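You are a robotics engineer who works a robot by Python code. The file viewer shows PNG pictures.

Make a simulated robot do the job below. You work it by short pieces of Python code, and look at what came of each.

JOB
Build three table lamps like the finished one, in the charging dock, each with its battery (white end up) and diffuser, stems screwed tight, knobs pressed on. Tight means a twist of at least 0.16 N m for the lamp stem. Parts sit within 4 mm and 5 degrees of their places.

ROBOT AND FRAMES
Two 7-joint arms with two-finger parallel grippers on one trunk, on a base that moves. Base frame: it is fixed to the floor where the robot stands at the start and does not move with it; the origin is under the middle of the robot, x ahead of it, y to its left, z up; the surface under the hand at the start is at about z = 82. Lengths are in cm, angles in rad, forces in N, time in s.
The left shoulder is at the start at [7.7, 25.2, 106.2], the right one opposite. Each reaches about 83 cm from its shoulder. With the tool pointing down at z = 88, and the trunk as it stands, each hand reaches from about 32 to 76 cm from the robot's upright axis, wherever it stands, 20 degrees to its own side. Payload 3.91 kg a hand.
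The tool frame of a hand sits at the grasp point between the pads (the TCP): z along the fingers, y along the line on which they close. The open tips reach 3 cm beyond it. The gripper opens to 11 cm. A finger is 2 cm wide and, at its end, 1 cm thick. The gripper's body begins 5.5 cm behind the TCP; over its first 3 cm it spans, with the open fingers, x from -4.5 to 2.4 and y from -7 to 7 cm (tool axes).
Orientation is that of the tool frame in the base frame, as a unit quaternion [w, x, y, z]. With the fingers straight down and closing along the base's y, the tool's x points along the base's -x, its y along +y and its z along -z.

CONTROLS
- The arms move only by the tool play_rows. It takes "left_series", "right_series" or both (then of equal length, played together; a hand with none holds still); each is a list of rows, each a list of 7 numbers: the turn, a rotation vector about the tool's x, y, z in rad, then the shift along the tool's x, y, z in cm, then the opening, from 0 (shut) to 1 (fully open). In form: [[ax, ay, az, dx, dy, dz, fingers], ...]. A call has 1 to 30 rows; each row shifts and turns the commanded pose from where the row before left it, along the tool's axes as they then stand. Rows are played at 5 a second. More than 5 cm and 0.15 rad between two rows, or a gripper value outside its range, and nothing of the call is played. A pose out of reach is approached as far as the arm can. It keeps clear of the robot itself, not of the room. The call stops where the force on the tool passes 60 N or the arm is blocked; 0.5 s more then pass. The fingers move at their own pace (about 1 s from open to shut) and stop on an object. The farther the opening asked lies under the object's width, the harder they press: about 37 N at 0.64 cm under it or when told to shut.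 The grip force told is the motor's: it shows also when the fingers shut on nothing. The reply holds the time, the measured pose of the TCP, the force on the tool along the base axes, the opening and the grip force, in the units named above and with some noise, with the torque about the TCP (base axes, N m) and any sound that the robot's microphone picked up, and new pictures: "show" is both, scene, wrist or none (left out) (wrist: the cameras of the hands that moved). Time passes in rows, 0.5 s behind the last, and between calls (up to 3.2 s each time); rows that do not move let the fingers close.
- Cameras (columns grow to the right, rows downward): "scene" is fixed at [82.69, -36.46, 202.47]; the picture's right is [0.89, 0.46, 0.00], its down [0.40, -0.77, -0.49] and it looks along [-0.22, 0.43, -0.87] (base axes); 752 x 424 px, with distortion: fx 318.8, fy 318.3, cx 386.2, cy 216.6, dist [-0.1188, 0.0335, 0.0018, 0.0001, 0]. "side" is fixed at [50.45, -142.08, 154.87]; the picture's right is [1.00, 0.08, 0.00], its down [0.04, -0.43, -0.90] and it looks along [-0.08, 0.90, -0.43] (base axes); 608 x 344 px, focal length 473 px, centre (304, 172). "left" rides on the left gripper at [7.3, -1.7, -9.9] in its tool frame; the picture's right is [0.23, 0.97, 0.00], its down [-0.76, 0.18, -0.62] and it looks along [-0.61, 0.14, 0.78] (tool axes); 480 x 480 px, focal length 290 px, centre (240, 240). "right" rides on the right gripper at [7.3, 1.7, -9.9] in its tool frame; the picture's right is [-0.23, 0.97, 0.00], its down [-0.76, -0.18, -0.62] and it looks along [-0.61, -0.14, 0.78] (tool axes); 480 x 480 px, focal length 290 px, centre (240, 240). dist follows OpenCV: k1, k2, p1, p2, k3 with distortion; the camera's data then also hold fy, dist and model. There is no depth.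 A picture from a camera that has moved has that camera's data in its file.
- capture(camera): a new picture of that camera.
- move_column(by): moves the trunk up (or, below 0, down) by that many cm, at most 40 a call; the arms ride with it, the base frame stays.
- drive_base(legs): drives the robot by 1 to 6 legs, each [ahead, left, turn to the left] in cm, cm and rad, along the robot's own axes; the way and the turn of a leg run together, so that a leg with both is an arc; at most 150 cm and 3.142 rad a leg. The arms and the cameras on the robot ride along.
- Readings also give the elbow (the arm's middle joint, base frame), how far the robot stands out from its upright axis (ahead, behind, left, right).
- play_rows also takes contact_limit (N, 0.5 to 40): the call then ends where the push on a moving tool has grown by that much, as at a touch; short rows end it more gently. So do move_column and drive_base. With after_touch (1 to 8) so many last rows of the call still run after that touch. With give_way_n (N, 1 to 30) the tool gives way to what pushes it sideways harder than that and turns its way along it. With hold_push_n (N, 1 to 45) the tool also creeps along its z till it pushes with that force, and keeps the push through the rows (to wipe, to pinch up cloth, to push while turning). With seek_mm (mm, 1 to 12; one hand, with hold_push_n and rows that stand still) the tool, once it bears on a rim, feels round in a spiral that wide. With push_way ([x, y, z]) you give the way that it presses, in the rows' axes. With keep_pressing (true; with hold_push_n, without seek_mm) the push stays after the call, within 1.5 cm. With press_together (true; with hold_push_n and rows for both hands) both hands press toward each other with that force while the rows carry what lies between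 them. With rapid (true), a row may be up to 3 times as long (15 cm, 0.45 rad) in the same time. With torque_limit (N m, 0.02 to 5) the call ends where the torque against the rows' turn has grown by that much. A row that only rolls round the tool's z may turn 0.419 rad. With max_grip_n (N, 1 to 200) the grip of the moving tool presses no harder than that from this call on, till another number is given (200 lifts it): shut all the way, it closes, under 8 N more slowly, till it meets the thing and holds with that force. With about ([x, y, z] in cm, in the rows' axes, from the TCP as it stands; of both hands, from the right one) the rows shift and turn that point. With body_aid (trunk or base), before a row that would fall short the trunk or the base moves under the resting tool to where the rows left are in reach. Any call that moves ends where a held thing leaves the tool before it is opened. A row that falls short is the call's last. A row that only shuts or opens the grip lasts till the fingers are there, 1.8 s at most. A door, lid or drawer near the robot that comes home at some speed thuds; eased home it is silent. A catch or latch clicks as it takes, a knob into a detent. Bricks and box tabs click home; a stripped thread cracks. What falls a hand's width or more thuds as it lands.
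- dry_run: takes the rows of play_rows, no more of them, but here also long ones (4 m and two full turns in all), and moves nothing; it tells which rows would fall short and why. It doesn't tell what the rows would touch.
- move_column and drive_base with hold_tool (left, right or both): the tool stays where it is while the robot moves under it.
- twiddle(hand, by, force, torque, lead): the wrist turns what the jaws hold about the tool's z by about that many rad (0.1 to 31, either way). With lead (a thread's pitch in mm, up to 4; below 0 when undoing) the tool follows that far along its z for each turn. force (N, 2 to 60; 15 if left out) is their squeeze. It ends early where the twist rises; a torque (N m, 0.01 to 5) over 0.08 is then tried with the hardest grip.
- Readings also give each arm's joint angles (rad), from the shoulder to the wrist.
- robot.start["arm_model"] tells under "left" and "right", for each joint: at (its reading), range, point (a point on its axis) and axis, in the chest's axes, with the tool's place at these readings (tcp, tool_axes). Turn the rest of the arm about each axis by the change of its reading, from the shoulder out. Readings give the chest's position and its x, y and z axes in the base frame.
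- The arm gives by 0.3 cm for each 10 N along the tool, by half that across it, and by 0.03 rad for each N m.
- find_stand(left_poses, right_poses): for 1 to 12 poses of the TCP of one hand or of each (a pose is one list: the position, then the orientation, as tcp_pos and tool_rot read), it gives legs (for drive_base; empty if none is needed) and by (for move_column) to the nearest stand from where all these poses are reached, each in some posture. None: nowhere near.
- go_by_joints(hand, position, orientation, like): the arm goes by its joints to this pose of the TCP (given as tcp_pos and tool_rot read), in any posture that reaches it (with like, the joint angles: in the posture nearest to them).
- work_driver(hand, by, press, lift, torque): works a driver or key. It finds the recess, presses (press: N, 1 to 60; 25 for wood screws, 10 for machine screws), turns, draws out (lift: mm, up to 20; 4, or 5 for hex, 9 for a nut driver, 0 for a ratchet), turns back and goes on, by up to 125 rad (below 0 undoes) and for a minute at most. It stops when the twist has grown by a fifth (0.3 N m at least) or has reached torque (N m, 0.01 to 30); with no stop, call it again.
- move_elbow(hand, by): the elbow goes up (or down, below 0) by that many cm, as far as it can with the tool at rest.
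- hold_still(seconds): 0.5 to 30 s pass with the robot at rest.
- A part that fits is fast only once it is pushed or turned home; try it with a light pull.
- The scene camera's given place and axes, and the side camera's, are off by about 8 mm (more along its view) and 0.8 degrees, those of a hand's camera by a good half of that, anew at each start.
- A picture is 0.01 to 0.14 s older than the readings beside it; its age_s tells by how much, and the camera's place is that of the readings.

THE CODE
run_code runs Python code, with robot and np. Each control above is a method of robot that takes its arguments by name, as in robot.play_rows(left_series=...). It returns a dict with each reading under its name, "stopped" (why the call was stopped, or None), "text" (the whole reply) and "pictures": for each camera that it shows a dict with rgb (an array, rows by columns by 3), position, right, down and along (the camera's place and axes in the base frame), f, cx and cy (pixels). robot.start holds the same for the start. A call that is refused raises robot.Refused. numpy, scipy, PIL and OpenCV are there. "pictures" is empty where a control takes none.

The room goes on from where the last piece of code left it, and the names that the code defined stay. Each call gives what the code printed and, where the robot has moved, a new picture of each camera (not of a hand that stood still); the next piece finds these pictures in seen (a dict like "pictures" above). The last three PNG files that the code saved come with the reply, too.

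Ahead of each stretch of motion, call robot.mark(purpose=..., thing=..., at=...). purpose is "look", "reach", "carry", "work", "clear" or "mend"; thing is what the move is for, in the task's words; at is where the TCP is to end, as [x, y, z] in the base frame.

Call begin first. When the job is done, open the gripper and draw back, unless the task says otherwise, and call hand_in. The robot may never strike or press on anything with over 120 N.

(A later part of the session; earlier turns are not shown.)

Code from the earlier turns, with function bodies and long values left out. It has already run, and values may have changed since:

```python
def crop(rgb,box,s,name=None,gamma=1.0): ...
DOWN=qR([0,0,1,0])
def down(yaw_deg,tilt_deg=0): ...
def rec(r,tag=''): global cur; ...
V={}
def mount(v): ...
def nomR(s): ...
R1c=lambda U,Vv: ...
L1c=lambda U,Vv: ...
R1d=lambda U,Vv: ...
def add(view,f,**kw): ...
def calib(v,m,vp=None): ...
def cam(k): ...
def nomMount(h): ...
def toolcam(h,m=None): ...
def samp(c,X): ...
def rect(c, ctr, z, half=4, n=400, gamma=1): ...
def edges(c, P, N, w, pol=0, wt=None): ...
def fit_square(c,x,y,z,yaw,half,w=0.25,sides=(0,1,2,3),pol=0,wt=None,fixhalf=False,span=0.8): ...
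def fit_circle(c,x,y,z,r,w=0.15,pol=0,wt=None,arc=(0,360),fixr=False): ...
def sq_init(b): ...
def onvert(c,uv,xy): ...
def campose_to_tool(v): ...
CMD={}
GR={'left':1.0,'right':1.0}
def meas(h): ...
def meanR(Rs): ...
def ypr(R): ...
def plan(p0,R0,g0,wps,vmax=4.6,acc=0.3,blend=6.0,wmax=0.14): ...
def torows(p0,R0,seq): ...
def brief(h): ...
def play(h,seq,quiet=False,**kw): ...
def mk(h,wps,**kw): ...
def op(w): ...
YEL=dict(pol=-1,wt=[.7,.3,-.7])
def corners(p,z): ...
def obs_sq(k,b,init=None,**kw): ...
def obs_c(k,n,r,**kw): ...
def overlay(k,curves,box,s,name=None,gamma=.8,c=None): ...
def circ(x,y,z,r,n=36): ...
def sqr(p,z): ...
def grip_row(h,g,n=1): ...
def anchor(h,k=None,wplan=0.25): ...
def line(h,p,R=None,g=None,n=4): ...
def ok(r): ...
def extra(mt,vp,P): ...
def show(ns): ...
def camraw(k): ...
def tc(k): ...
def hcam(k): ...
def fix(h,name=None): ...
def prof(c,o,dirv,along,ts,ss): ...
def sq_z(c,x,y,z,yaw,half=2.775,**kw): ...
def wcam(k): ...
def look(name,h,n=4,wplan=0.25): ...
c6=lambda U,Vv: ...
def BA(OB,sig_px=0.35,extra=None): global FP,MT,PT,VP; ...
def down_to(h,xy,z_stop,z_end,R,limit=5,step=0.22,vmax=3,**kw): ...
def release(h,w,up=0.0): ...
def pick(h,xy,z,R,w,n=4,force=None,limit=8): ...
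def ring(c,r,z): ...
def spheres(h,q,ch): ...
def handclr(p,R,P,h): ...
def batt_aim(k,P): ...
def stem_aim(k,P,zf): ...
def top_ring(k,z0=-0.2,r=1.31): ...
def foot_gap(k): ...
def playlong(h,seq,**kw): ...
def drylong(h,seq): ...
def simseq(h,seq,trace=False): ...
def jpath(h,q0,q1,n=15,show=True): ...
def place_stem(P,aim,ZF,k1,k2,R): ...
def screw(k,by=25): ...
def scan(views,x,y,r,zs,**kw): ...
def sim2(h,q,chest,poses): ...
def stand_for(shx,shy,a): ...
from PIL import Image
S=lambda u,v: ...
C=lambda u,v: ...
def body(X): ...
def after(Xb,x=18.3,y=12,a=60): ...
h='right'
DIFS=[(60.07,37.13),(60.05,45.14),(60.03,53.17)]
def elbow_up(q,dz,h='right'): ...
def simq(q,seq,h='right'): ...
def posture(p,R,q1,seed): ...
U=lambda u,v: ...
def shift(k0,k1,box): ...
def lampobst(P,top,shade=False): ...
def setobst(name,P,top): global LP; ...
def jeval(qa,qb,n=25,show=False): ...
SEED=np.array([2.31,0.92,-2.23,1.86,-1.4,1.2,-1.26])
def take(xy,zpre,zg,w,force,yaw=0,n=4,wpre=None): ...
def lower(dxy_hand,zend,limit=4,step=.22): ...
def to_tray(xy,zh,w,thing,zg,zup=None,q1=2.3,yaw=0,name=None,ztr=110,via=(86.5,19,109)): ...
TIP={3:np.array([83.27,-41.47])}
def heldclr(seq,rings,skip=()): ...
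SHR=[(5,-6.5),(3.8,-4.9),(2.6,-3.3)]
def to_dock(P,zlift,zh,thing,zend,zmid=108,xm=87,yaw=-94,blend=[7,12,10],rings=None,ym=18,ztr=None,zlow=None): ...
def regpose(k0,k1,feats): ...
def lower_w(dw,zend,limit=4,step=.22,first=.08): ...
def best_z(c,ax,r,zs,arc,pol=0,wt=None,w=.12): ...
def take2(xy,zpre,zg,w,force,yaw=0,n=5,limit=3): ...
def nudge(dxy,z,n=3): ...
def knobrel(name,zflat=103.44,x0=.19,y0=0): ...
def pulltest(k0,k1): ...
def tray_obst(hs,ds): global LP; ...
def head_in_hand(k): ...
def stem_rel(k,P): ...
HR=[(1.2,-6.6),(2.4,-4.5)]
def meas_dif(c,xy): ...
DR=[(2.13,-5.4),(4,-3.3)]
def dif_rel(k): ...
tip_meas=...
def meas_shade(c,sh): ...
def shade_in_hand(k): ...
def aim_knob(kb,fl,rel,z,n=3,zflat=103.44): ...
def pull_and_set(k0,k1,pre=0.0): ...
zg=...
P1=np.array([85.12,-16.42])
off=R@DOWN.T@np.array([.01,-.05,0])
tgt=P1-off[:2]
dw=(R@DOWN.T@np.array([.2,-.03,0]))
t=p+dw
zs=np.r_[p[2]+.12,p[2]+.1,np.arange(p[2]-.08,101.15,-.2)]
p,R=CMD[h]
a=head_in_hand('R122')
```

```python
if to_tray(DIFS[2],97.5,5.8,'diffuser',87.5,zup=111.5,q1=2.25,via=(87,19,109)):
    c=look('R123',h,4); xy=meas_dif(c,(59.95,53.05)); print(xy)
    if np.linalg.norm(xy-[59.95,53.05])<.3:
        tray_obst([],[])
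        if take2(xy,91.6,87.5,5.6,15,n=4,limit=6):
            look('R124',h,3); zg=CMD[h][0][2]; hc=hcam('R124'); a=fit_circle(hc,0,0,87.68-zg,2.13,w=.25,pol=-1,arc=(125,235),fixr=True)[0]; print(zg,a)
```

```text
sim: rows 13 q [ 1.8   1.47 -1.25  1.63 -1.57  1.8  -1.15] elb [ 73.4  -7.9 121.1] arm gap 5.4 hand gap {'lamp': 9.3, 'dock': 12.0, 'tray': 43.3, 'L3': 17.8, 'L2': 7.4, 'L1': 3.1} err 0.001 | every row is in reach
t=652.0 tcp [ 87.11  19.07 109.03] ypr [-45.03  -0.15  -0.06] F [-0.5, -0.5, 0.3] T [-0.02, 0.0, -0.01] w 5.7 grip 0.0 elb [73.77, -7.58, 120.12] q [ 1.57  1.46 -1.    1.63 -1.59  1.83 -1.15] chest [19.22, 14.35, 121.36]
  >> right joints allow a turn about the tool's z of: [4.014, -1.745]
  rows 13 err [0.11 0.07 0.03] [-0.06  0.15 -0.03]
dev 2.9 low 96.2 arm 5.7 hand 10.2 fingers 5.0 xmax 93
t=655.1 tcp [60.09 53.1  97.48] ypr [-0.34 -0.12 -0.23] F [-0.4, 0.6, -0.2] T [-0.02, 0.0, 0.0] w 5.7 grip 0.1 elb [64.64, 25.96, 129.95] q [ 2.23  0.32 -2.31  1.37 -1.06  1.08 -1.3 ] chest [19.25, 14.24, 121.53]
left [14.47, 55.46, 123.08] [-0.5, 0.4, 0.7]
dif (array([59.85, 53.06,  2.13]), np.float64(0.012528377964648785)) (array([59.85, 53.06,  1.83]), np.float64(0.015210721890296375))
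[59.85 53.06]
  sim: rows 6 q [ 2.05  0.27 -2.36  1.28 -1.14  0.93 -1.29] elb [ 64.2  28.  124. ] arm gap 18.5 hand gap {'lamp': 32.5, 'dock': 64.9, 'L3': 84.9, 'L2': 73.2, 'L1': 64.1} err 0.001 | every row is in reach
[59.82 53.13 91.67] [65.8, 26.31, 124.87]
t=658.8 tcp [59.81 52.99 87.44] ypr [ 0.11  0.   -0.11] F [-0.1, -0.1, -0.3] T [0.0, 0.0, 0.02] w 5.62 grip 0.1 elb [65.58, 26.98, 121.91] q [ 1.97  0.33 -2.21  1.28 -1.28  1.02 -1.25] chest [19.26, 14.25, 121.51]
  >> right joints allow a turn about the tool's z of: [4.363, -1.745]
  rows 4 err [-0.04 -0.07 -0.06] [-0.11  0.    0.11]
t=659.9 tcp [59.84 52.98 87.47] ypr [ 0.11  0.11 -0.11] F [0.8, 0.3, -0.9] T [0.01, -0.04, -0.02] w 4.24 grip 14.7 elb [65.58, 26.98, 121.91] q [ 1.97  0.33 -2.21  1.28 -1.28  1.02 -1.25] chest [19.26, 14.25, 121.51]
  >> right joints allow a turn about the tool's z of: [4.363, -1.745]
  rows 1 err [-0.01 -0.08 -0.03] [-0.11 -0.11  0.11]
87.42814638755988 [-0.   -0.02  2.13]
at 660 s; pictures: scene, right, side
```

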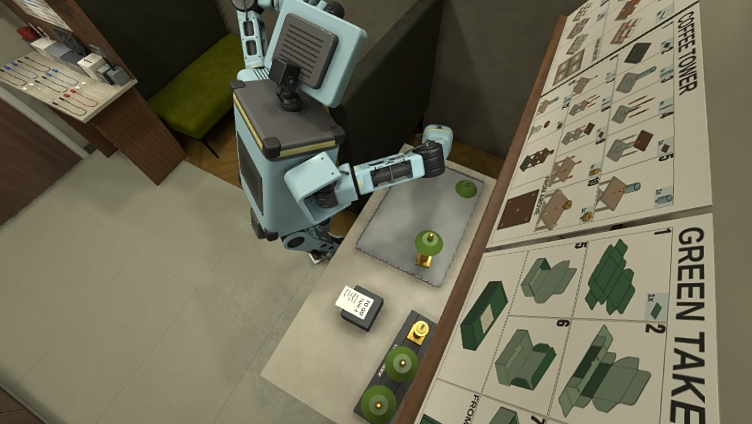

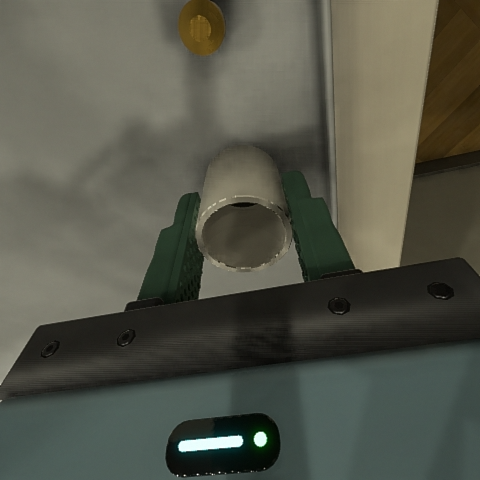

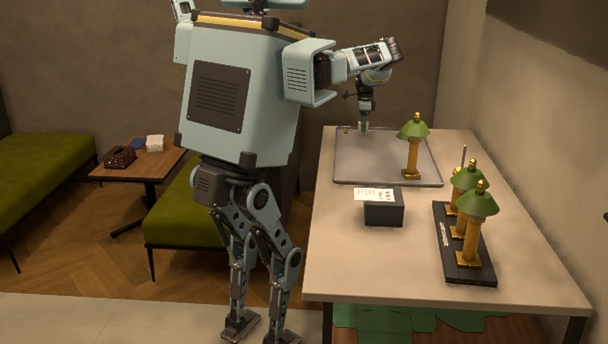

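```python
off=down(-94)@DOWN.T@np.array([.04,-.02,0])
if to_dock(P1-off[:2],99,112.4,'diffuser',102.7,zmid=109,xm=88,ym=18,rings=DR):
    c=look('R125',h,4); p,R=CMD[h]
    a=fit_circle(hcam('R125'),0.05,0,87.68-zg,2.15,w=.2,fixr=True)[0]; b,e,Q=fit_circle(c,*P1,97.27,2.37,w=.3,arc=(0,180),fixr=True,**YEL); print('dif',a,'disc',b,e)
    if e<.025 and np.linalg.norm(b[:2]-P1)<.3:
        tgt=b[:2]-(R@DOWN.T@np.array([a[0]-.05,a[1],0]))[:2]
        play(h,mk(h,[([*tgt,104.1],down(-94),None)],vmax=3),quiet=True); look('R126',h,4); d=dif_rel('R126'); print(d,cur['right_wrist_force'])
        crop(V['R126']['rgb'],(180,110,310,280),5,'a.png',gamma=.8)
```

```text
sim: rows 23 q [ 2.03  2.19 -1.28  1.62 -1.64  1.98 -1.06] elb [ 58.4 -25.9 119.3] arm gap 12.2 hand gap {'lamp': 9.2, 'dock': 21.5, 'L3': 22.7, 'L2': 13.6, 'L1': 12.6} err 0.001 | every row is in reach
held {'lamp': 6.5, 'dock': 10.6, 'L3': 18.4, 'L2': 8.0, 'L1': 1.7}
t=665.0 tcp [ 85.37 -16.51 112.42] ypr [-94.05  -0.16   0.17] F [-1.0, -0.2, 0.0] T [0.0, -0.02, 0.0] w 4.24 grip 14.8 elb [56.56, -26.2, 124.92] q [ 1.72  2.25 -1.23  1.61 -1.45  1.77 -1.06] chest [19.34, 14.19, 121.29]
  >> right joints allow a turn about the tool's z of: [4.887, -1.92]
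  rows 23 err [ 0.23 -0.13  0.02] [ 0.17  0.16 -0.05]
left [14.45, 55.45, 123.12] [0.3, 1.2, 0.4]
dif [ 0.03 -0.02  2.15] disc [ 85.08 -16.5    2.37] 0.009650872085328999
tcp [ 85.2  -16.39 104.14] dif bottom (array([-0.05,  0.01,  2.11]), np.float64(0.007929628337232764)) disc (array([ 0.14, -0.09,  2.37]), np.float64(0.0059634504554459955))
[ 0.19 -0.1 ] [-0.2, 0.6, -0.2]
at 667 s; pictures: scene, right, side, a.png
```

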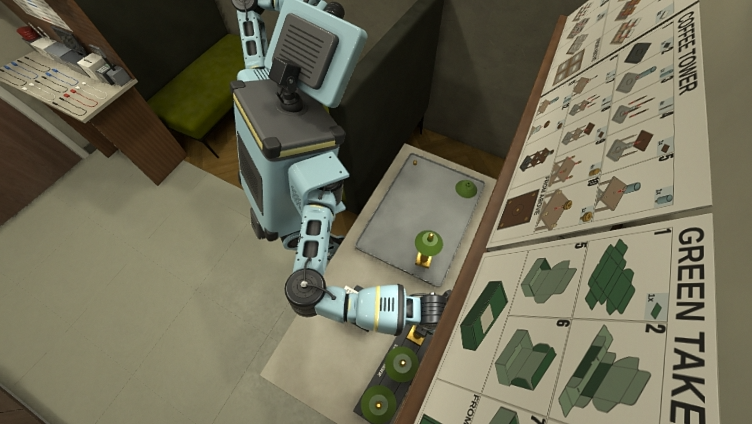

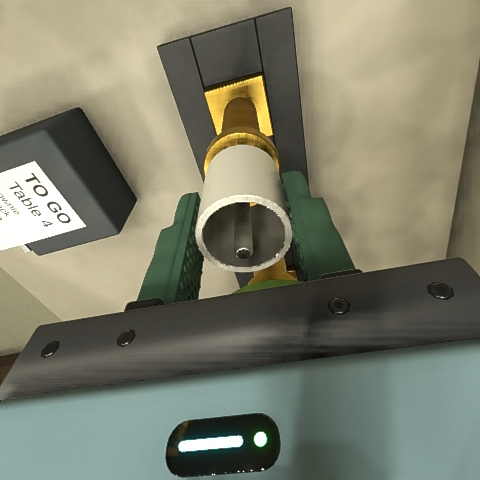

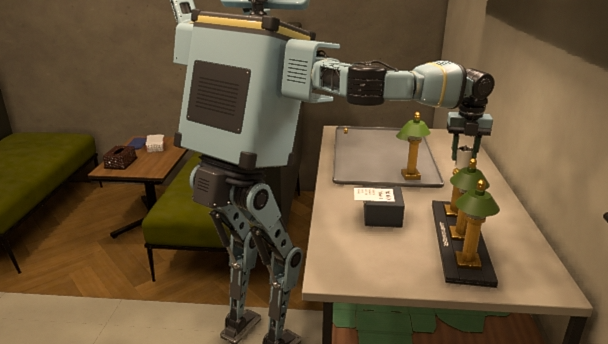

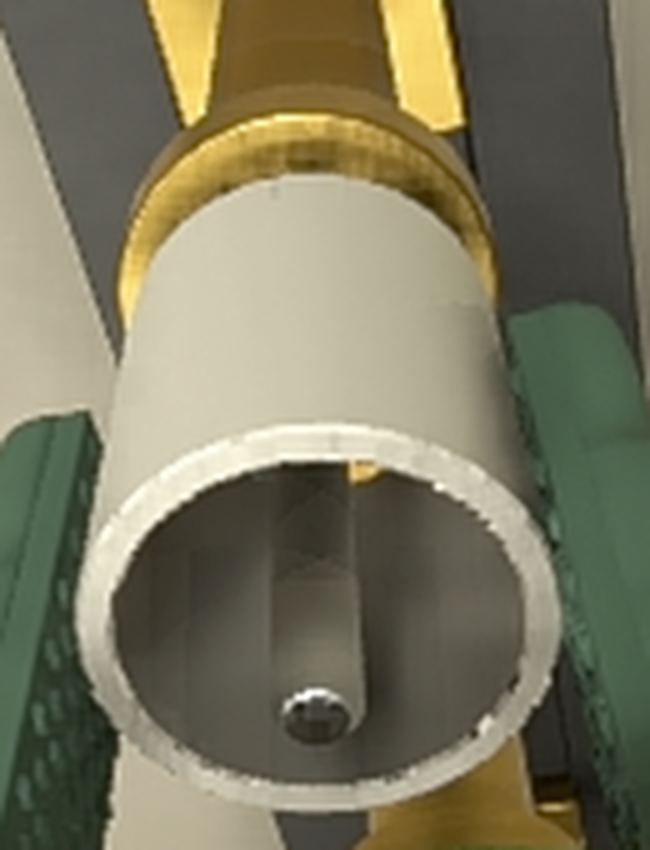

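```python
r=lower((0.11,-0.09),102.05,limit=5)
look('R127',h,3); d=dif_rel('R127'); p,R=CMD[h]; print('rise',p[2]-zg,d)
if abs(p[2]-zg-15.27)<.2:
    robot.mark(purpose='clear',thing='diffuser',at=[float(p[0]),float(p[1]),109.8])
    r=play(h,release(h,5.6),quiet=True); fix(h)
    r=play(h,mk(h,[([*P1,109.8],down(-94),None)],vmax=3.5))
    c=look('R128',h,5); p,R=CMD[h]; print(p,ypr(R))
    t,d,b=tip_meas(c,P1)
    overlay('R128',[circ(*t[:2],105.22,t[2],12),circ(*d[:2],102.93,d[2]),circ(*b[:2],97.3,2.38)],np.array([190,90,300,210]),7,'a.png',c=c)
```

```text
t=668.7 tcp [ 85.   -16.55 102.75] ypr [-94.05  -0.16   0.17] F [0.6, -0.3, 0.4] T [0.04, 0.01, 0.03] w 4.24 grip 14.6 elb [55.99, -26.84, 124.03] q [ 1.72  2.28 -1.52  1.67 -1.46  1.48 -1.06] chest [19.27, 14.23, 121.42]
  >> right joints allow a turn about the tool's z of: [4.014, -1.92] | stopped in row 9 (right hand): the force on the tool changed by as much as was asked; the commanded pose now lies on the row's line, as far along as the tool got
  rows 9 err [-0.1  -0.06  0.59] [0.03 0.03 0.02]
tcp [ 85.03 -16.55 102.74] dif bottom (array([-0.04,  0.  ,  2.11]), np.float64(0.012603256109151584)) disc (array([0.07, 0.06, 2.37]), np.float64(0.006291949205559977))
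rise 15.311086948134857 [0.11 0.05]
t=670.7 tcp [ 85.01 -16.3  109.78] ypr [-94.13   0.07  -0.41] F [-0.4, 0.2, -1.0] T [0.0, 0.01, 0.0] w 5.64 grip 0.0 elb [56.22, -26.76, 126.16] q [ 1.65  2.28 -1.31  1.65 -1.42  1.64 -1.06] chest [19.21, 14.19, 121.34]
  >> right joints allow a turn about the tool's z of: [5.585, -1.92]
  rows 5 err [-0.11  0.12 -0.02] [-0.41 -0.07 -0.13]
[ 85.1  -16.32 109.79] [-94.08   0.12  -0.29]
tip [ 85.1  -16.47   0.26] 0.008513505526423382
dif top [ 85.   -16.47   2.17] 0.008684624852132172
disc [ 85.06 -16.47   2.38] 0.006010320195592556
at 671 s; pictures: scene, right, side, a.png
```

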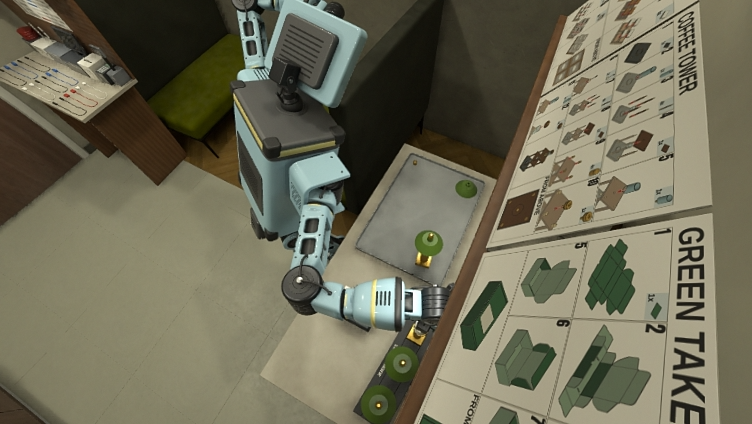

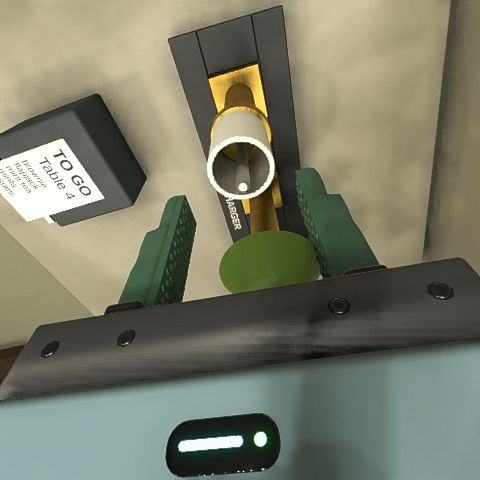

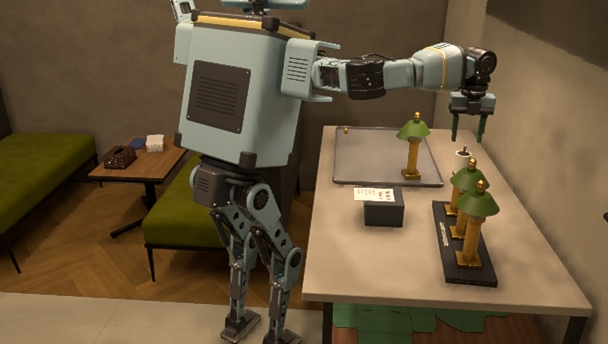

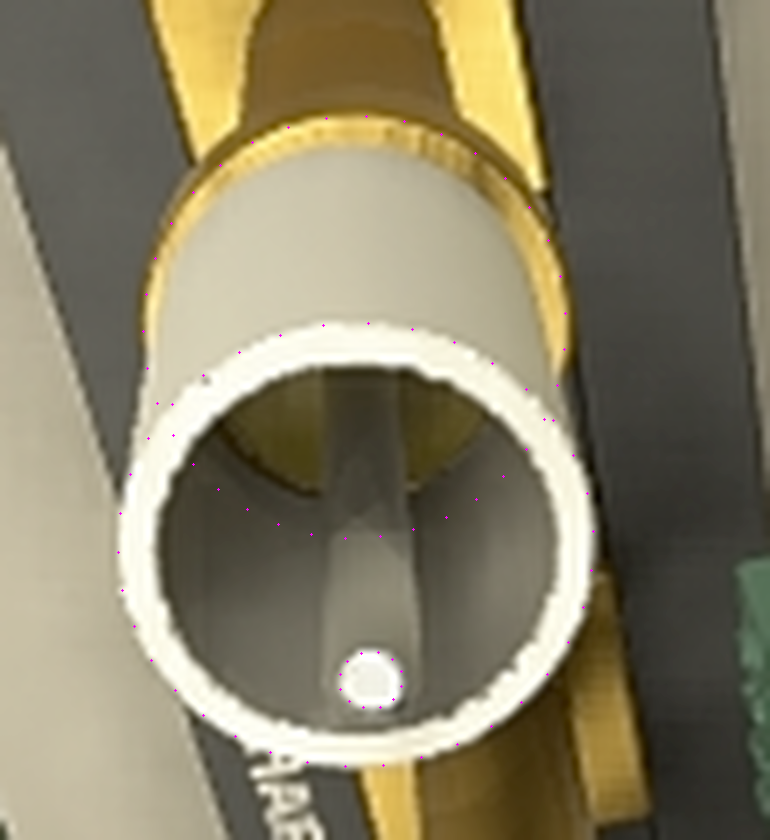

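```python
TIP[1]=np.array([85.10,-16.47]); setobst('L1',P1,1); sh3=(78.95,51.2)
s=mk(h,[([87.5,19,110],down(-45),op(3.6)),([80.5,47,106],None,None),([*sh3,95.5],down(0),None)],blend=[12,8]); simseq(h,s+[(np.array([*sh3,88.8]),down(0),.3)],True)
qv=np.array([1.57,1.46,-1.0,1.63,-1.59,1.83,-1.15])
for zh in (95.5,97):
  for q1 in (1.9,2.05):
    qb,e=posture(np.array([*sh3,zh]),down(0),q1,SEED); print(zh,q1,qb,round(e,4)); jeval(qv,qb)
```

```text
[ 85.19 -14.95 109.8 ] [ 1.65  2.26 -1.29  1.67 -1.41  1.64 -1.05] [ 57. -26. 126.]
[ 85.38 -12.2  109.82] [ 1.64  2.22 -1.27  1.7  -1.41  1.65 -1.04] [ 58. -26. 126.]
[ 85.66  -8.08 109.84] [ 1.63  2.15 -1.24  1.74 -1.41  1.66 -1.03] [ 60. -25. 126.]
[ 85.97  -3.5  109.87] [ 1.61  2.06 -1.2   1.77 -1.42  1.67 -1.03] [ 62. -23. 125.]
[ 86.28   1.08 109.89] [ 1.59  1.96 -1.15  1.78 -1.44  1.69 -1.03] [ 65. -21. 125.]
[ 86.59   5.66 109.92] [ 1.58  1.84 -1.1   1.76 -1.46  1.72 -1.04] [ 68. -18. 124.]
[ 86.84  10.24 109.92] [ 1.58  1.71 -1.06  1.73 -1.5   1.77 -1.07] [ 70. -15. 123.]
[ 86.82  14.82 109.79] [ 1.58  1.58 -1.02  1.69 -1.54  1.81 -1.1 ] [ 72. -11. 122.]
[ 86.53  19.4  109.54] [ 1.6   1.45 -1.01  1.64 -1.59  1.84 -1.14] [ 74.  -7. 120.]
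[ 85.96  23.93 109.15] [ 1.62  1.32 -1.01  1.59 -1.64  1.87 -1.18] [ 75.  -3. 119.]
[ 85.11  28.42 108.64] [ 1.64  1.2  -1.02  1.52 -1.68  1.88 -1.22] [ 75.   1. 119.]
[ 84.04  32.83 108.02] [ 1.66  1.08 -1.04  1.45 -1.72  1.88 -1.27] [ 75.   5. 118.]
[ 82.94  37.25 107.39] [ 1.69  0.95 -1.07  1.36 -1.76  1.87 -1.34] [ 75.   9. 118.]
[ 81.84  41.62 106.59] [ 1.71  0.83 -1.1   1.24 -1.8   1.85 -1.43] [ 74.  13. 118.]
[ 80.77  45.59 104.6 ] [ 1.72  0.71 -1.13  1.11 -1.84  1.8  -1.53] [ 72.  17. 117.]
[ 79.9   48.5  101.44] [ 1.7   0.62 -1.16  1.   -1.87  1.73 -1.64] [ 71.  19. 116.]
[79.4  49.98 98.54] [ 1.67  0.56 -1.18  0.92 -1.89  1.67 -1.73] [ 70.  21. 115.]
[79.1  50.79 96.51] [ 1.65  0.53 -1.19  0.87 -1.9   1.63 -1.78] [ 69.  22. 115.]
[78.95 51.2  95.5 ] [ 1.64  0.51 -1.19  0.84 -1.9   1.61 -1.81] [ 69.  22. 114.]
[78.95 51.2  88.8 ] [ 1.56  0.46 -1.21  0.73 -1.92  1.48 -1.87] [ 67.  23. 112.]
  sim: rows 20 q [ 1.56  0.46 -1.21  0.73 -1.92  1.48 -1.87] elb [ 67.4  22.8 111.5] arm gap 3.7 hand gap {'lamp': 9.8, 'dock': 18.9, 'L3': 22.9, 'L2': 12.5, 'L1': 10.0} err 0.001 | every row is in reach
95.5 1.9 [ 1.91  0.5  -1.95  0.82 -1.3   1.33 -1.82] 0.0004
dev 3.2 low 93.9 arm 3.7 hand 10.1 fingers 7.3 xmax 94
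95.5 2.05 [ 2.04  0.42 -2.35  0.82 -0.93  1.19 -1.89] 0.0002
dev 6.0 low 92.2 arm 4.4 hand 9.8 fingers 6.8 xmax 94
97 1.9 [ 1.91  0.51 -1.88  0.83 -1.35  1.37 -1.8 ] 0.0
dev 3.1 low 95.4 arm 3.8 hand 10.2 fingers 7.4 xmax 94
97 2.05 [ 2.04  0.45 -2.25  0.83 -1.03  1.24 -1.86] 0.0
dev 5.3 low 93.9 arm 4.6 hand 9.9 fingers 7.0 xmax 94
at 671 s; pictures: scene, side
```

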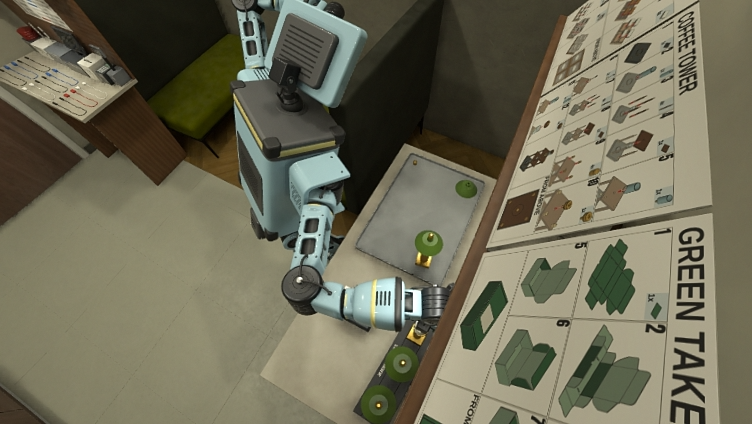

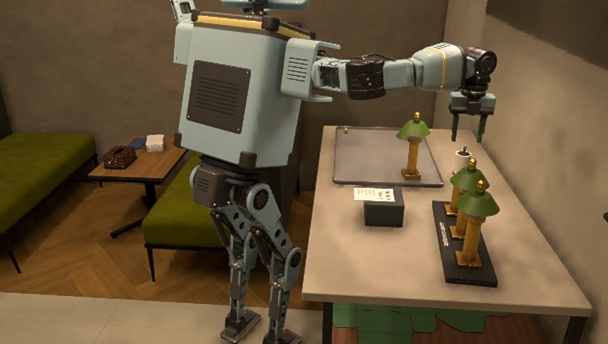

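```python
if to_tray(sh3,97.5,3.6,'lamp shade',88.85,q1=2.07,via=(87,19,111.5)):
    c=look('R129',h,4); xy=meas_shade(c,sh3)+[.03,0]; print(xy)
    if np.linalg.norm(xy-sh3)<.35 and take2(xy,90.3,88.8,3.2,25):
        look('R130',h,4); zg=CMD[h][0][2]; sh=shade_in_hand('R130'); print(zg,sh)
```

```text
sim: rows 11 q [ 1.61  1.43 -0.96  1.61 -1.6   1.91 -1.15] elb [ 73.8  -7.  120.5] arm gap 12.4 hand gap {'lamp': 11.0, 'dock': 19.0, 'L3': 22.8, 'L2': 12.4, 'L1': 10.1} err 0.001 | every row is in reach
t=673.4 tcp [ 86.9   18.97 111.54] ypr [-44.82   0.     0.  ] F [0.5, 0.1, -0.2] T [-0.01, -0.01, 0.01] w 3.63 grip 0.0 elb [73.85, -7.19, 120.56] q [ 1.65  1.44 -1.    1.62 -1.59  1.9  -1.15] chest [19.32, 14.18, 121.53]
  >> right joints allow a turn about the tool's z of: [4.014, -1.745]
  rows 11 err [-0.1  -0.03  0.04] [0.   0.   0.18]
dev 4.7 low 95.1 arm 5.6 hand 11.9 fingers 8.8 xmax 94
t=676.4 tcp [78.93 51.29 97.48] ypr [-0.    0.11  0.11] F [0.6, -0.5, 1.2] T [-0.01, 0.0, 0.0] w 3.63 grip 0.0 elb [68.82, 23.04, 124.43] q [ 2.08  0.47 -2.22  0.87 -1.06  1.27 -1.83] chest [19.38, 14.29, 121.16]
left [14.47, 55.44, 123.14] [-1.1, 0.3, -0.3]
shade (array([78.81, 51.1 ,  4.99]), np.float64(0.007418093482842281)) (array([78.8, 51.1,  2.6]), np.float64(0.00532439473573687))
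[78.84 51.1 ]
  sim: rows 7 q [ 1.91  0.43 -2.22  0.77 -1.07  1.15 -1.87] elb [ 67.9  24.5 119. ] arm gap 11.6 hand gap {'lamp': 28.2, 'dock': 59.1, 'L3': 80.5, 'L2': 68.1, 'L1': 58.2} err 0.001 | every row is in reach
[78.77 51.14 90.32] [68.11, 24.28, 119.36]
t=679.2 tcp [78.96 51.12 88.83] ypr [-0.11  0.11 -0.  ] F [-0.2, -0.2, -0.7] T [-0.03, -0.02, 0.01] w 3.2 grip 0.0 elb [67.92, 24.13, 118.4] q [ 1.86  0.44 -2.12  0.74 -1.15  1.18 -1.87] chest [19.36, 14.33, 121.53]
  >> right joints allow a turn about the tool's z of: [4.887, -1.047]
  rows 5 err [0.12 0.02 0.03] [-0.   -0.11 -0.11]
t=680.6 tcp [78.96 51.13 88.84] ypr [-0.11  0.11 -0.  ] F [0.1, 0.4, -0.6] T [0.0, 0.02, -0.03] w 2.11 grip 20.2 elb [67.92, 24.13, 118.4] q [ 1.86  0.44 -2.12  0.74 -1.15  1.19 -1.87] chest [19.36, 14.33, 121.53]
  >> right joints allow a turn about the tool's z of: [4.887, -1.047]
  rows 1 err [0.12 0.03 0.04] [-0.   -0.11 -0.11]
shade in hand (array([-0.11,  0.01,  4.98]), np.float64(0.003954576201487647)) (array([-0.14, -0.  ,  2.57]), np.float64(0.008462560619600268))
88.8225128548263 [-0.13 -0.  ]
at 681 s; pictures: scene, right, side
```

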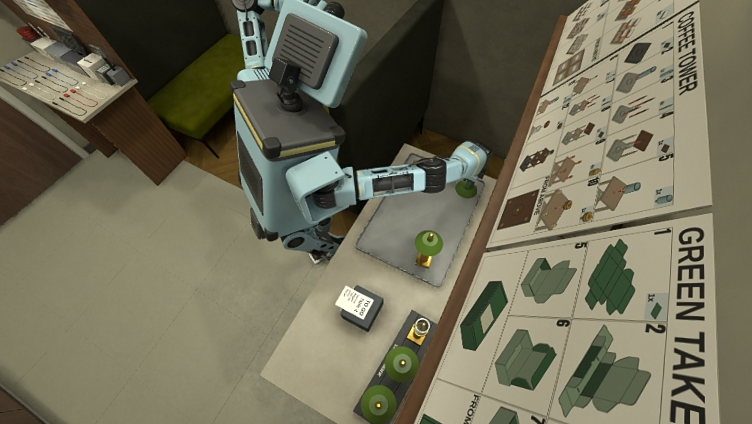

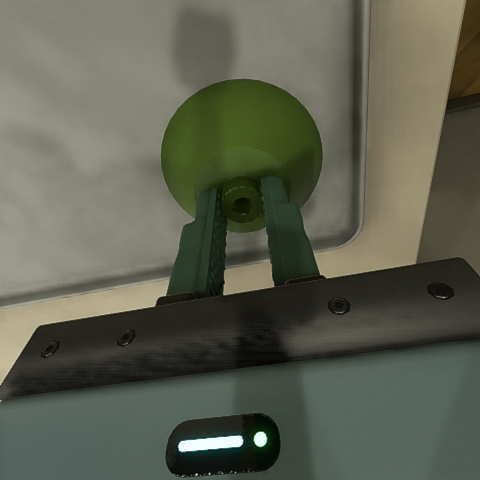

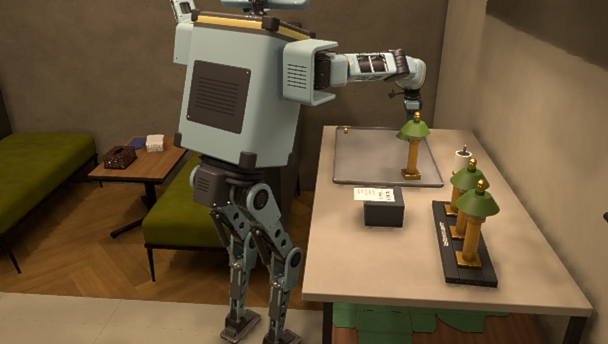

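```python
off=down(-94)@DOWN.T@np.array([*sh,0]); tgt=TIP[1]-off[:2]
if to_dock(tgt,103,113.4,'lamp shade',106.7,zmid=110.5,xm=89.5,ym=18,rings=SHR):
    look('R131',h,2); s2=shade_in_hand('R131')
    if np.linalg.norm(s2-sh)<.1:
        play(h,mk(h,[([*tgt,109.75],down(-94),None)],vmax=2.5),quiet=True)
        c=look('R132',h,5); p,R=CMD[h]; print(p,ypr(R),cur['right_wrist_force'])
        F1=[((158,28,182,52),83.8),((270,0,294,18),83.8),((200,64,220,80),84.8),((248,54,268,74),84.8),((50,145,95,200),89),((85,85,112,108),89),((132,165,156,192),82),((186,22,206,42),83.8),((242,6,262,26),83.8)]
        pp,RR=regpose('R128','R132',F1); print(pp,ypr(RR))
        hole=pp*.8+p*.2+RR@DOWN.T@np.array([*s2,-3.6]); d=TIP[1]-hole[:2]; print('hole',hole,'corr',d)
        Image.fromarray(np.hstack([crop(V[k]['rgb'],(0,0,480,310),1.5,gamma=.8) for k in('R128','R132')])).save('a.png')
```

```text
sim: rows 21 q [ 1.96  2.2  -1.23  1.61 -1.6   1.96 -1.06] elb [ 58.1 -26.  120.7] arm gap 11.4 hand gap {'lamp': 11.7, 'dock': 22.5, 'L3': 23.1, 'L2': 14.4, 'L1': 13.6} err 0.001 | every row is in reach
held {'lamp': 6.2, 'dock': 10.5, 'L3': 16.3, 'L2': 6.0, 'L1': 1.6}
t=685.3 tcp [ 85.38 -16.72 113.33] ypr [-93.65  -0.4    0.09] F [-0.1, -0.7, -0.4] T [0.02, 0.02, 0.0] w 2.11 grip 20.1 elb [57.09, -26.29, 125.09] q [ 1.71  2.24 -1.2   1.58 -1.45  1.8  -1.08] chest [19.11, 14.24, 121.41]
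  >> right joints allow a turn about the tool's z of: [4.887, -1.92]
  rows 21 err [ 0.29 -0.12 -0.07] [0.1  0.4  0.35]
left [14.46, 55.44, 123.14] [-0.4, -1.1, 0.1]
shade in hand (array([-0.15,  0.01,  4.97]), np.float64(0.006383598978849214)) (array([-0.14,  0.  ,  2.58]), np.float64(0.006910888029800333))
[ 85.06 -16.68 109.63] [-94.14   0.13   0.15] [0.0, -0.2, -0.1]
n 8 dp [0.02 0.07 0.07] dr [-0.    0.02  0.01] res [ 0.06  0.   -0.06 -0.02  0.09  0.21  0.14  0.15 -0.46 -0.62 -0.02 -0.01  0.02 -0.05 -0.01  0.02]
[ 85.08 -16.61 109.7 ] [-94.14   0.11   0.15]
hole [ 85.09 -16.48 106.09] corr [0.01 0.01]
at 686 s; pictures: scene, right, side, a.png
```

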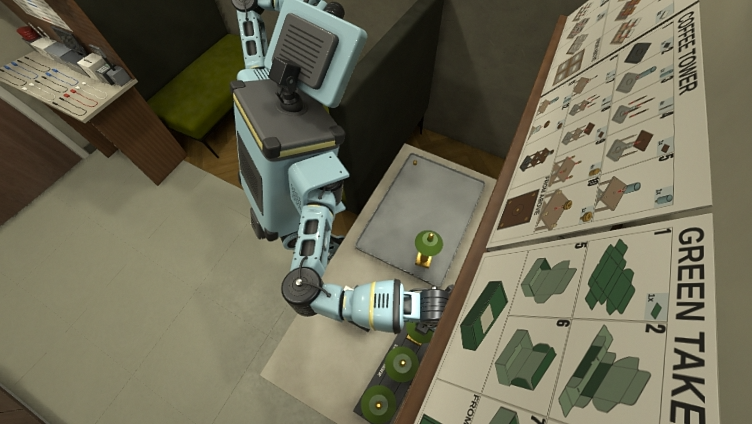

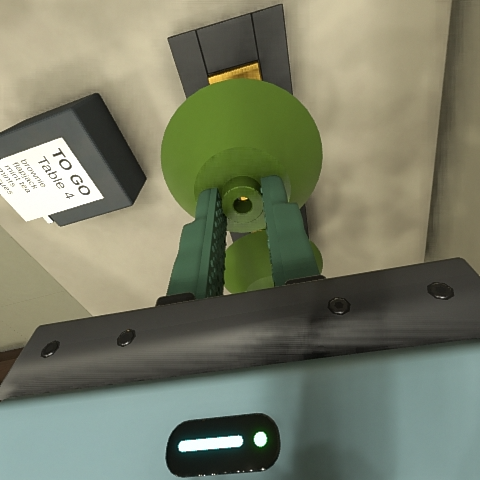

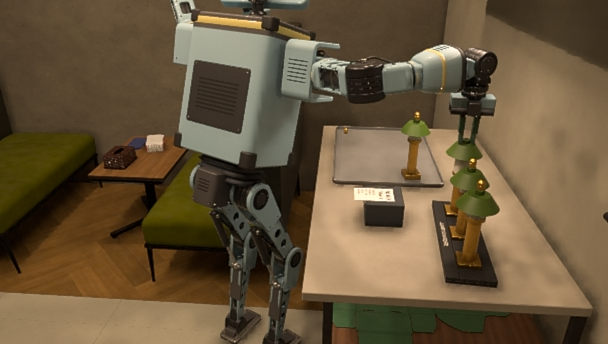

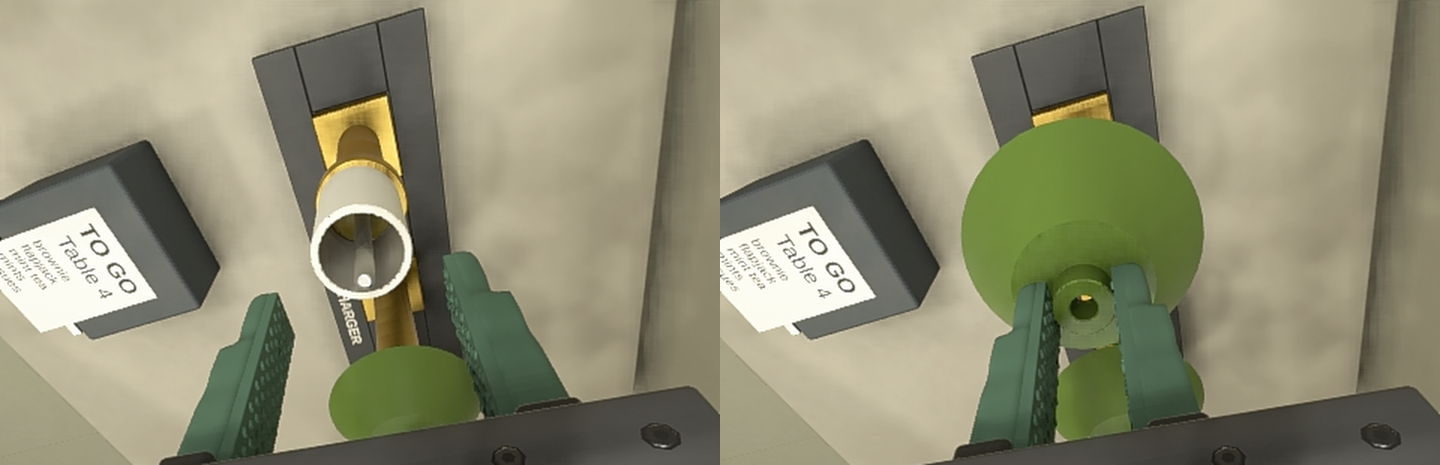

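```python
r=lower_w(d,106.1,limit=3.5,step=.26,first=.15)
c=look('R133',h,3); p,R=CMD[h]; print(p,'rise',p[2]-zg); shade_in_hand('R133')
crop(V['R133']['rgb'],(150,80,330,260),5,'a.png',gamma=.6)
if abs(p[2]-zg-17.9)<.22:
    robot.mark(purpose='clear',thing='lamp shade',at=[float(p[0]),float(p[1]),109.8])
    r=play(h,release(h,3.3),quiet=True); fix(h)
    r=play(h,mk(h,[([*TIP[1],109.8],down(-94),None)],vmax=2.5))
    c=look('R134',h,4); p,R=CMD[h]; print(p,ypr(R))
    t,e,Q=fit_circle(c,*TIP[1],105.28,.25,w=.2,pol=-1); print('tip',t,e)
    for n,z,r_,w,arc in [('rim',100.24,5.0,.25,(-10,190)),('flat',103.44,2.6,.25,(0,360)),('hub',104.55,1.06,.15,(0,360))]: print(n,fit_circle(c,*TIP[1],z,r_,w=w,arc=arc)[:2])
    crop(V['R134']['rgb'],(160,60,330,230),5,'b.png',gamma=.7)
```

```text
t=689.7 tcp [ 85.1  -16.67 106.74] ypr [-94.3    0.17   0.16] F [-0.2, -0.1, -0.1] T [-0.05, -0.03, -0.01] w 2.11 grip 20.0 elb [55.7, -26.81, 124.81] q [ 1.71  2.28 -1.41  1.66 -1.45  1.58 -1.06] chest [19.22, 14.2, 121.5]
  >> right joints allow a turn about the tool's z of: [5.585, -1.92] | stopped in row 14 (right hand): the force on the tool changed by as much as was asked; the commanded pose now lies on the row's line, as far along as the tool got
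  rows 14 err [ 0.03 -0.    0.64] [ 0.   -0.04 -0.15]
[ 85.07 -16.68 106.72] rise 17.898733768003552
shade in hand (array([-0.16, -0.01,  4.96]), np.float64(0.01062370462948703)) (array([-0.14,  0.  ,  2.58]), np.float64(0.005166359334661141))
t=691.6 tcp [ 85.1  -16.24 109.91] ypr [-93.81   0.15  -0.33] F [-0.4, 0.3, -0.6] T [-0.01, -0.01, 0.0] w 3.32 grip 0.1 elb [56.07, -26.99, 126.02] q [ 1.66  2.28 -1.31  1.65 -1.42  1.65 -1.06] chest [19.22, 14.19, 121.5]
  >> right joints allow a turn about the tool's z of: [5.585, -1.92]
  rows 4 err [0.   0.23 0.11] [-0.33 -0.15  0.19]
[ 85.09 -16.34 109.88] [-93.91   0.06  -0.19]
tip [ 85.11 -16.48   0.27] 0.006321564785252476
rim (array([ 85.14, -16.42,   4.96]), np.float64(0.009834928134679899))
flat (array([ 85.15, -16.44,   2.59]), np.float64(0.006015199392506387))
hub (array([ 85.17, -16.45,   1.08]), np.float64(0.013954197081864628))
at 692 s; pictures: scene, right, side, a.png, b.png
```

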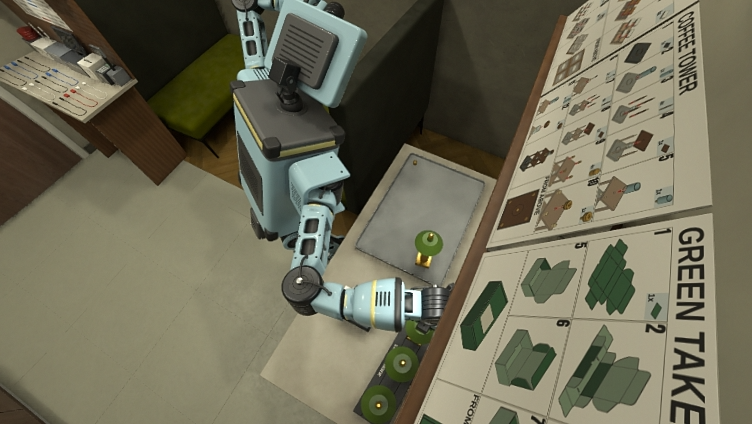

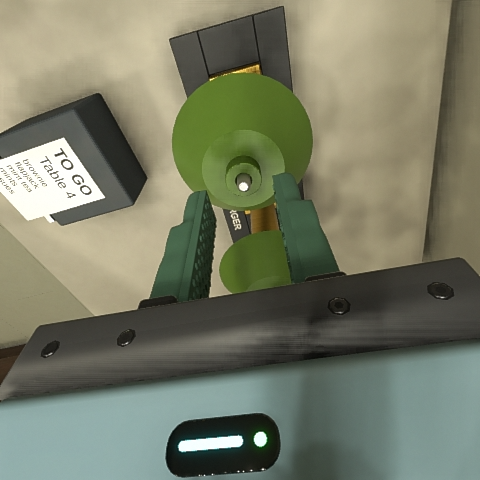

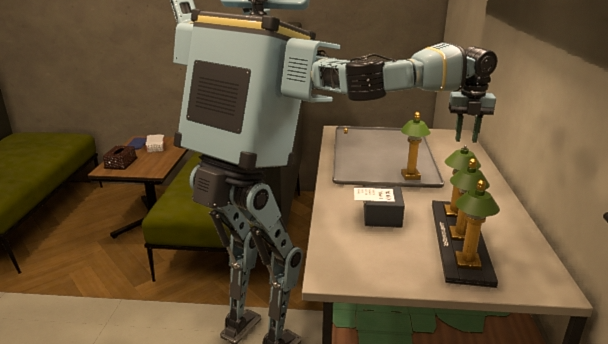

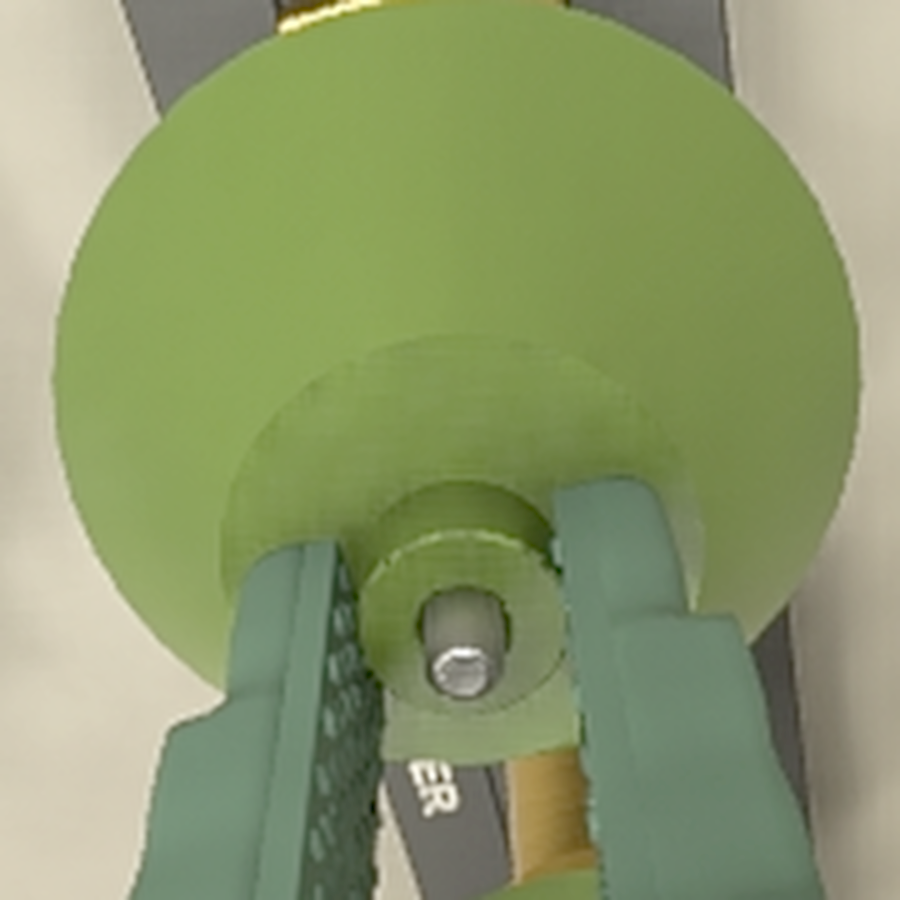

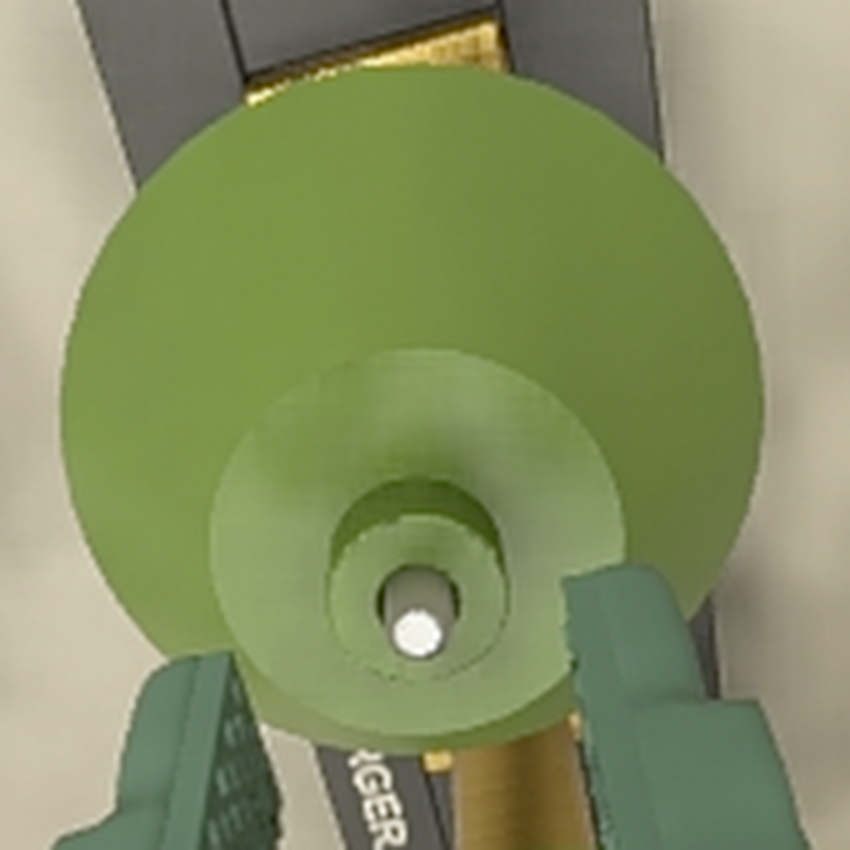

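```python
setobst('L1',P1,2)
if to_tray((52.4,53.1),93.5,3.0,'knob',85.8,q1=2.22,via=(87,19,111)):
    c=look('R135',h,5); k,e,Q=fit_circle(c,52.38,53.08,84.38,.42,w=.3,pol=-1); print('knob',k,e); xy=k[:2]+[.05,0]
    if e<.02 and np.linalg.norm(xy-[52.4,53.1])<.3 and take2(xy,88.0,85.8,2.9,40):
        look('R136',h,4); zg=CMD[h][0][2]; k,e,Q=fit_circle(hcam('R136'),0.1,0,84.4-zg,.42,w=.3); print(zg,'top',k,e)
        overlay('R136',[circ(*k[:2],84.4-zg,.42,12),circ(*k[:2],82.1-zg,.88,20)],np.array([190,160,300,250]),8,'a.png',c=hcam('R136'),gamma=.6)
```

```text
sim: rows 11 q [ 1.62  1.44 -0.99  1.62 -1.59  1.88 -1.15] elb [ 73.7  -7.2 120.7] arm gap 12.5 hand gap {'lamp': 10.6, 'dock': 19.0, 'L3': 22.8, 'L2': 12.5, 'L1': 10.1} err 0.001 | every row is in reach
t=694.3 tcp [ 86.85  19.08 110.91] ypr [-44.92   0.06  -0.15] F [0.7, 0.4, -0.6] T [0.01, 0.0, 0.01] w 3.12 grip 0.0 elb [74.11, -7.26, 120.74] q [ 1.62  1.44 -1.    1.62 -1.59  1.87 -1.14] chest [19.23, 14.18, 121.68]
  >> right joints allow a turn about the tool's z of: [4.014, -1.745]
  rows 11 err [-0.15  0.08 -0.09] [-0.15 -0.06  0.08]
dev 4.9 low 93.0 arm 6.0 hand 11.5 fingers 8.5 xmax 93
t=697.5 tcp [52.48 53.04 93.56] ypr [ 0.   -0.11  0.11] F [-0.7, -0.3, 0.1] T [0.0, 0.0, 0.0] w 3.12 grip 0.1 elb [61.6, 28.81, 129.13] q [ 2.2   0.2  -2.33  1.46 -1.1   0.95 -1.1 ] chest [19.22, 14.19, 121.62]
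left [14.47, 55.46, 123.1] [-0.3, 0.2, 0.3]
knob [52.52 52.97  0.41] 0.007984965548745504
  sim: rows 6 q [ 2.05  0.15 -2.39  1.37 -1.17  0.85 -1.1 ] elb [ 61.1  30.4 124.1] arm gap 21.6 hand gap {'lamp': 35.5, 'dock': 67.7, 'L3': 86.8, 'L2': 75.5, 'L1': 64.3} err 0.001 | every row is in reach
[52.53 53.02 87.99] [63.02, 29.28, 123.34]
t=700.3 tcp [52.7  52.98 85.89] ypr [ 0.    0.23 -0.11] F [0.8, 0.1, 0.2] T [-0.01, 0.0, -0.01] w 2.92 grip 0.1 elb [63.36, 28.87, 120.95] q [ 1.95  0.24 -2.18  1.38 -1.38  1.   -1.03] chest [19.32, 14.29, 121.42]
  >> right joints allow a turn about the tool's z of: [4.189, -1.92]
  rows 5 err [0.13 0.01 0.09] [-0.11 -0.23  0.  ]
t=700.9 tcp [52.69 52.95 85.85] ypr [ 0.    0.23 -0.11] F [0.2, -0.9, 0.0] T [0.0, -0.02, 0.01] w 1.71 grip 36.7 elb [63.36, 28.87, 120.95] q [ 1.95  0.24 -2.19  1.38 -1.38  1.   -1.03] chest [19.32, 14.29, 121.42]
  >> right joints allow a turn about the tool's z of: [4.189, -1.92]
  rows 1 err [ 0.12 -0.02  0.05] [-0.11 -0.23  0.  ]
85.78086934616738 top [-0.15 -0.02  0.41] 0.008253375510578087
at 701 s; pictures: scene, right, side, a.png
```

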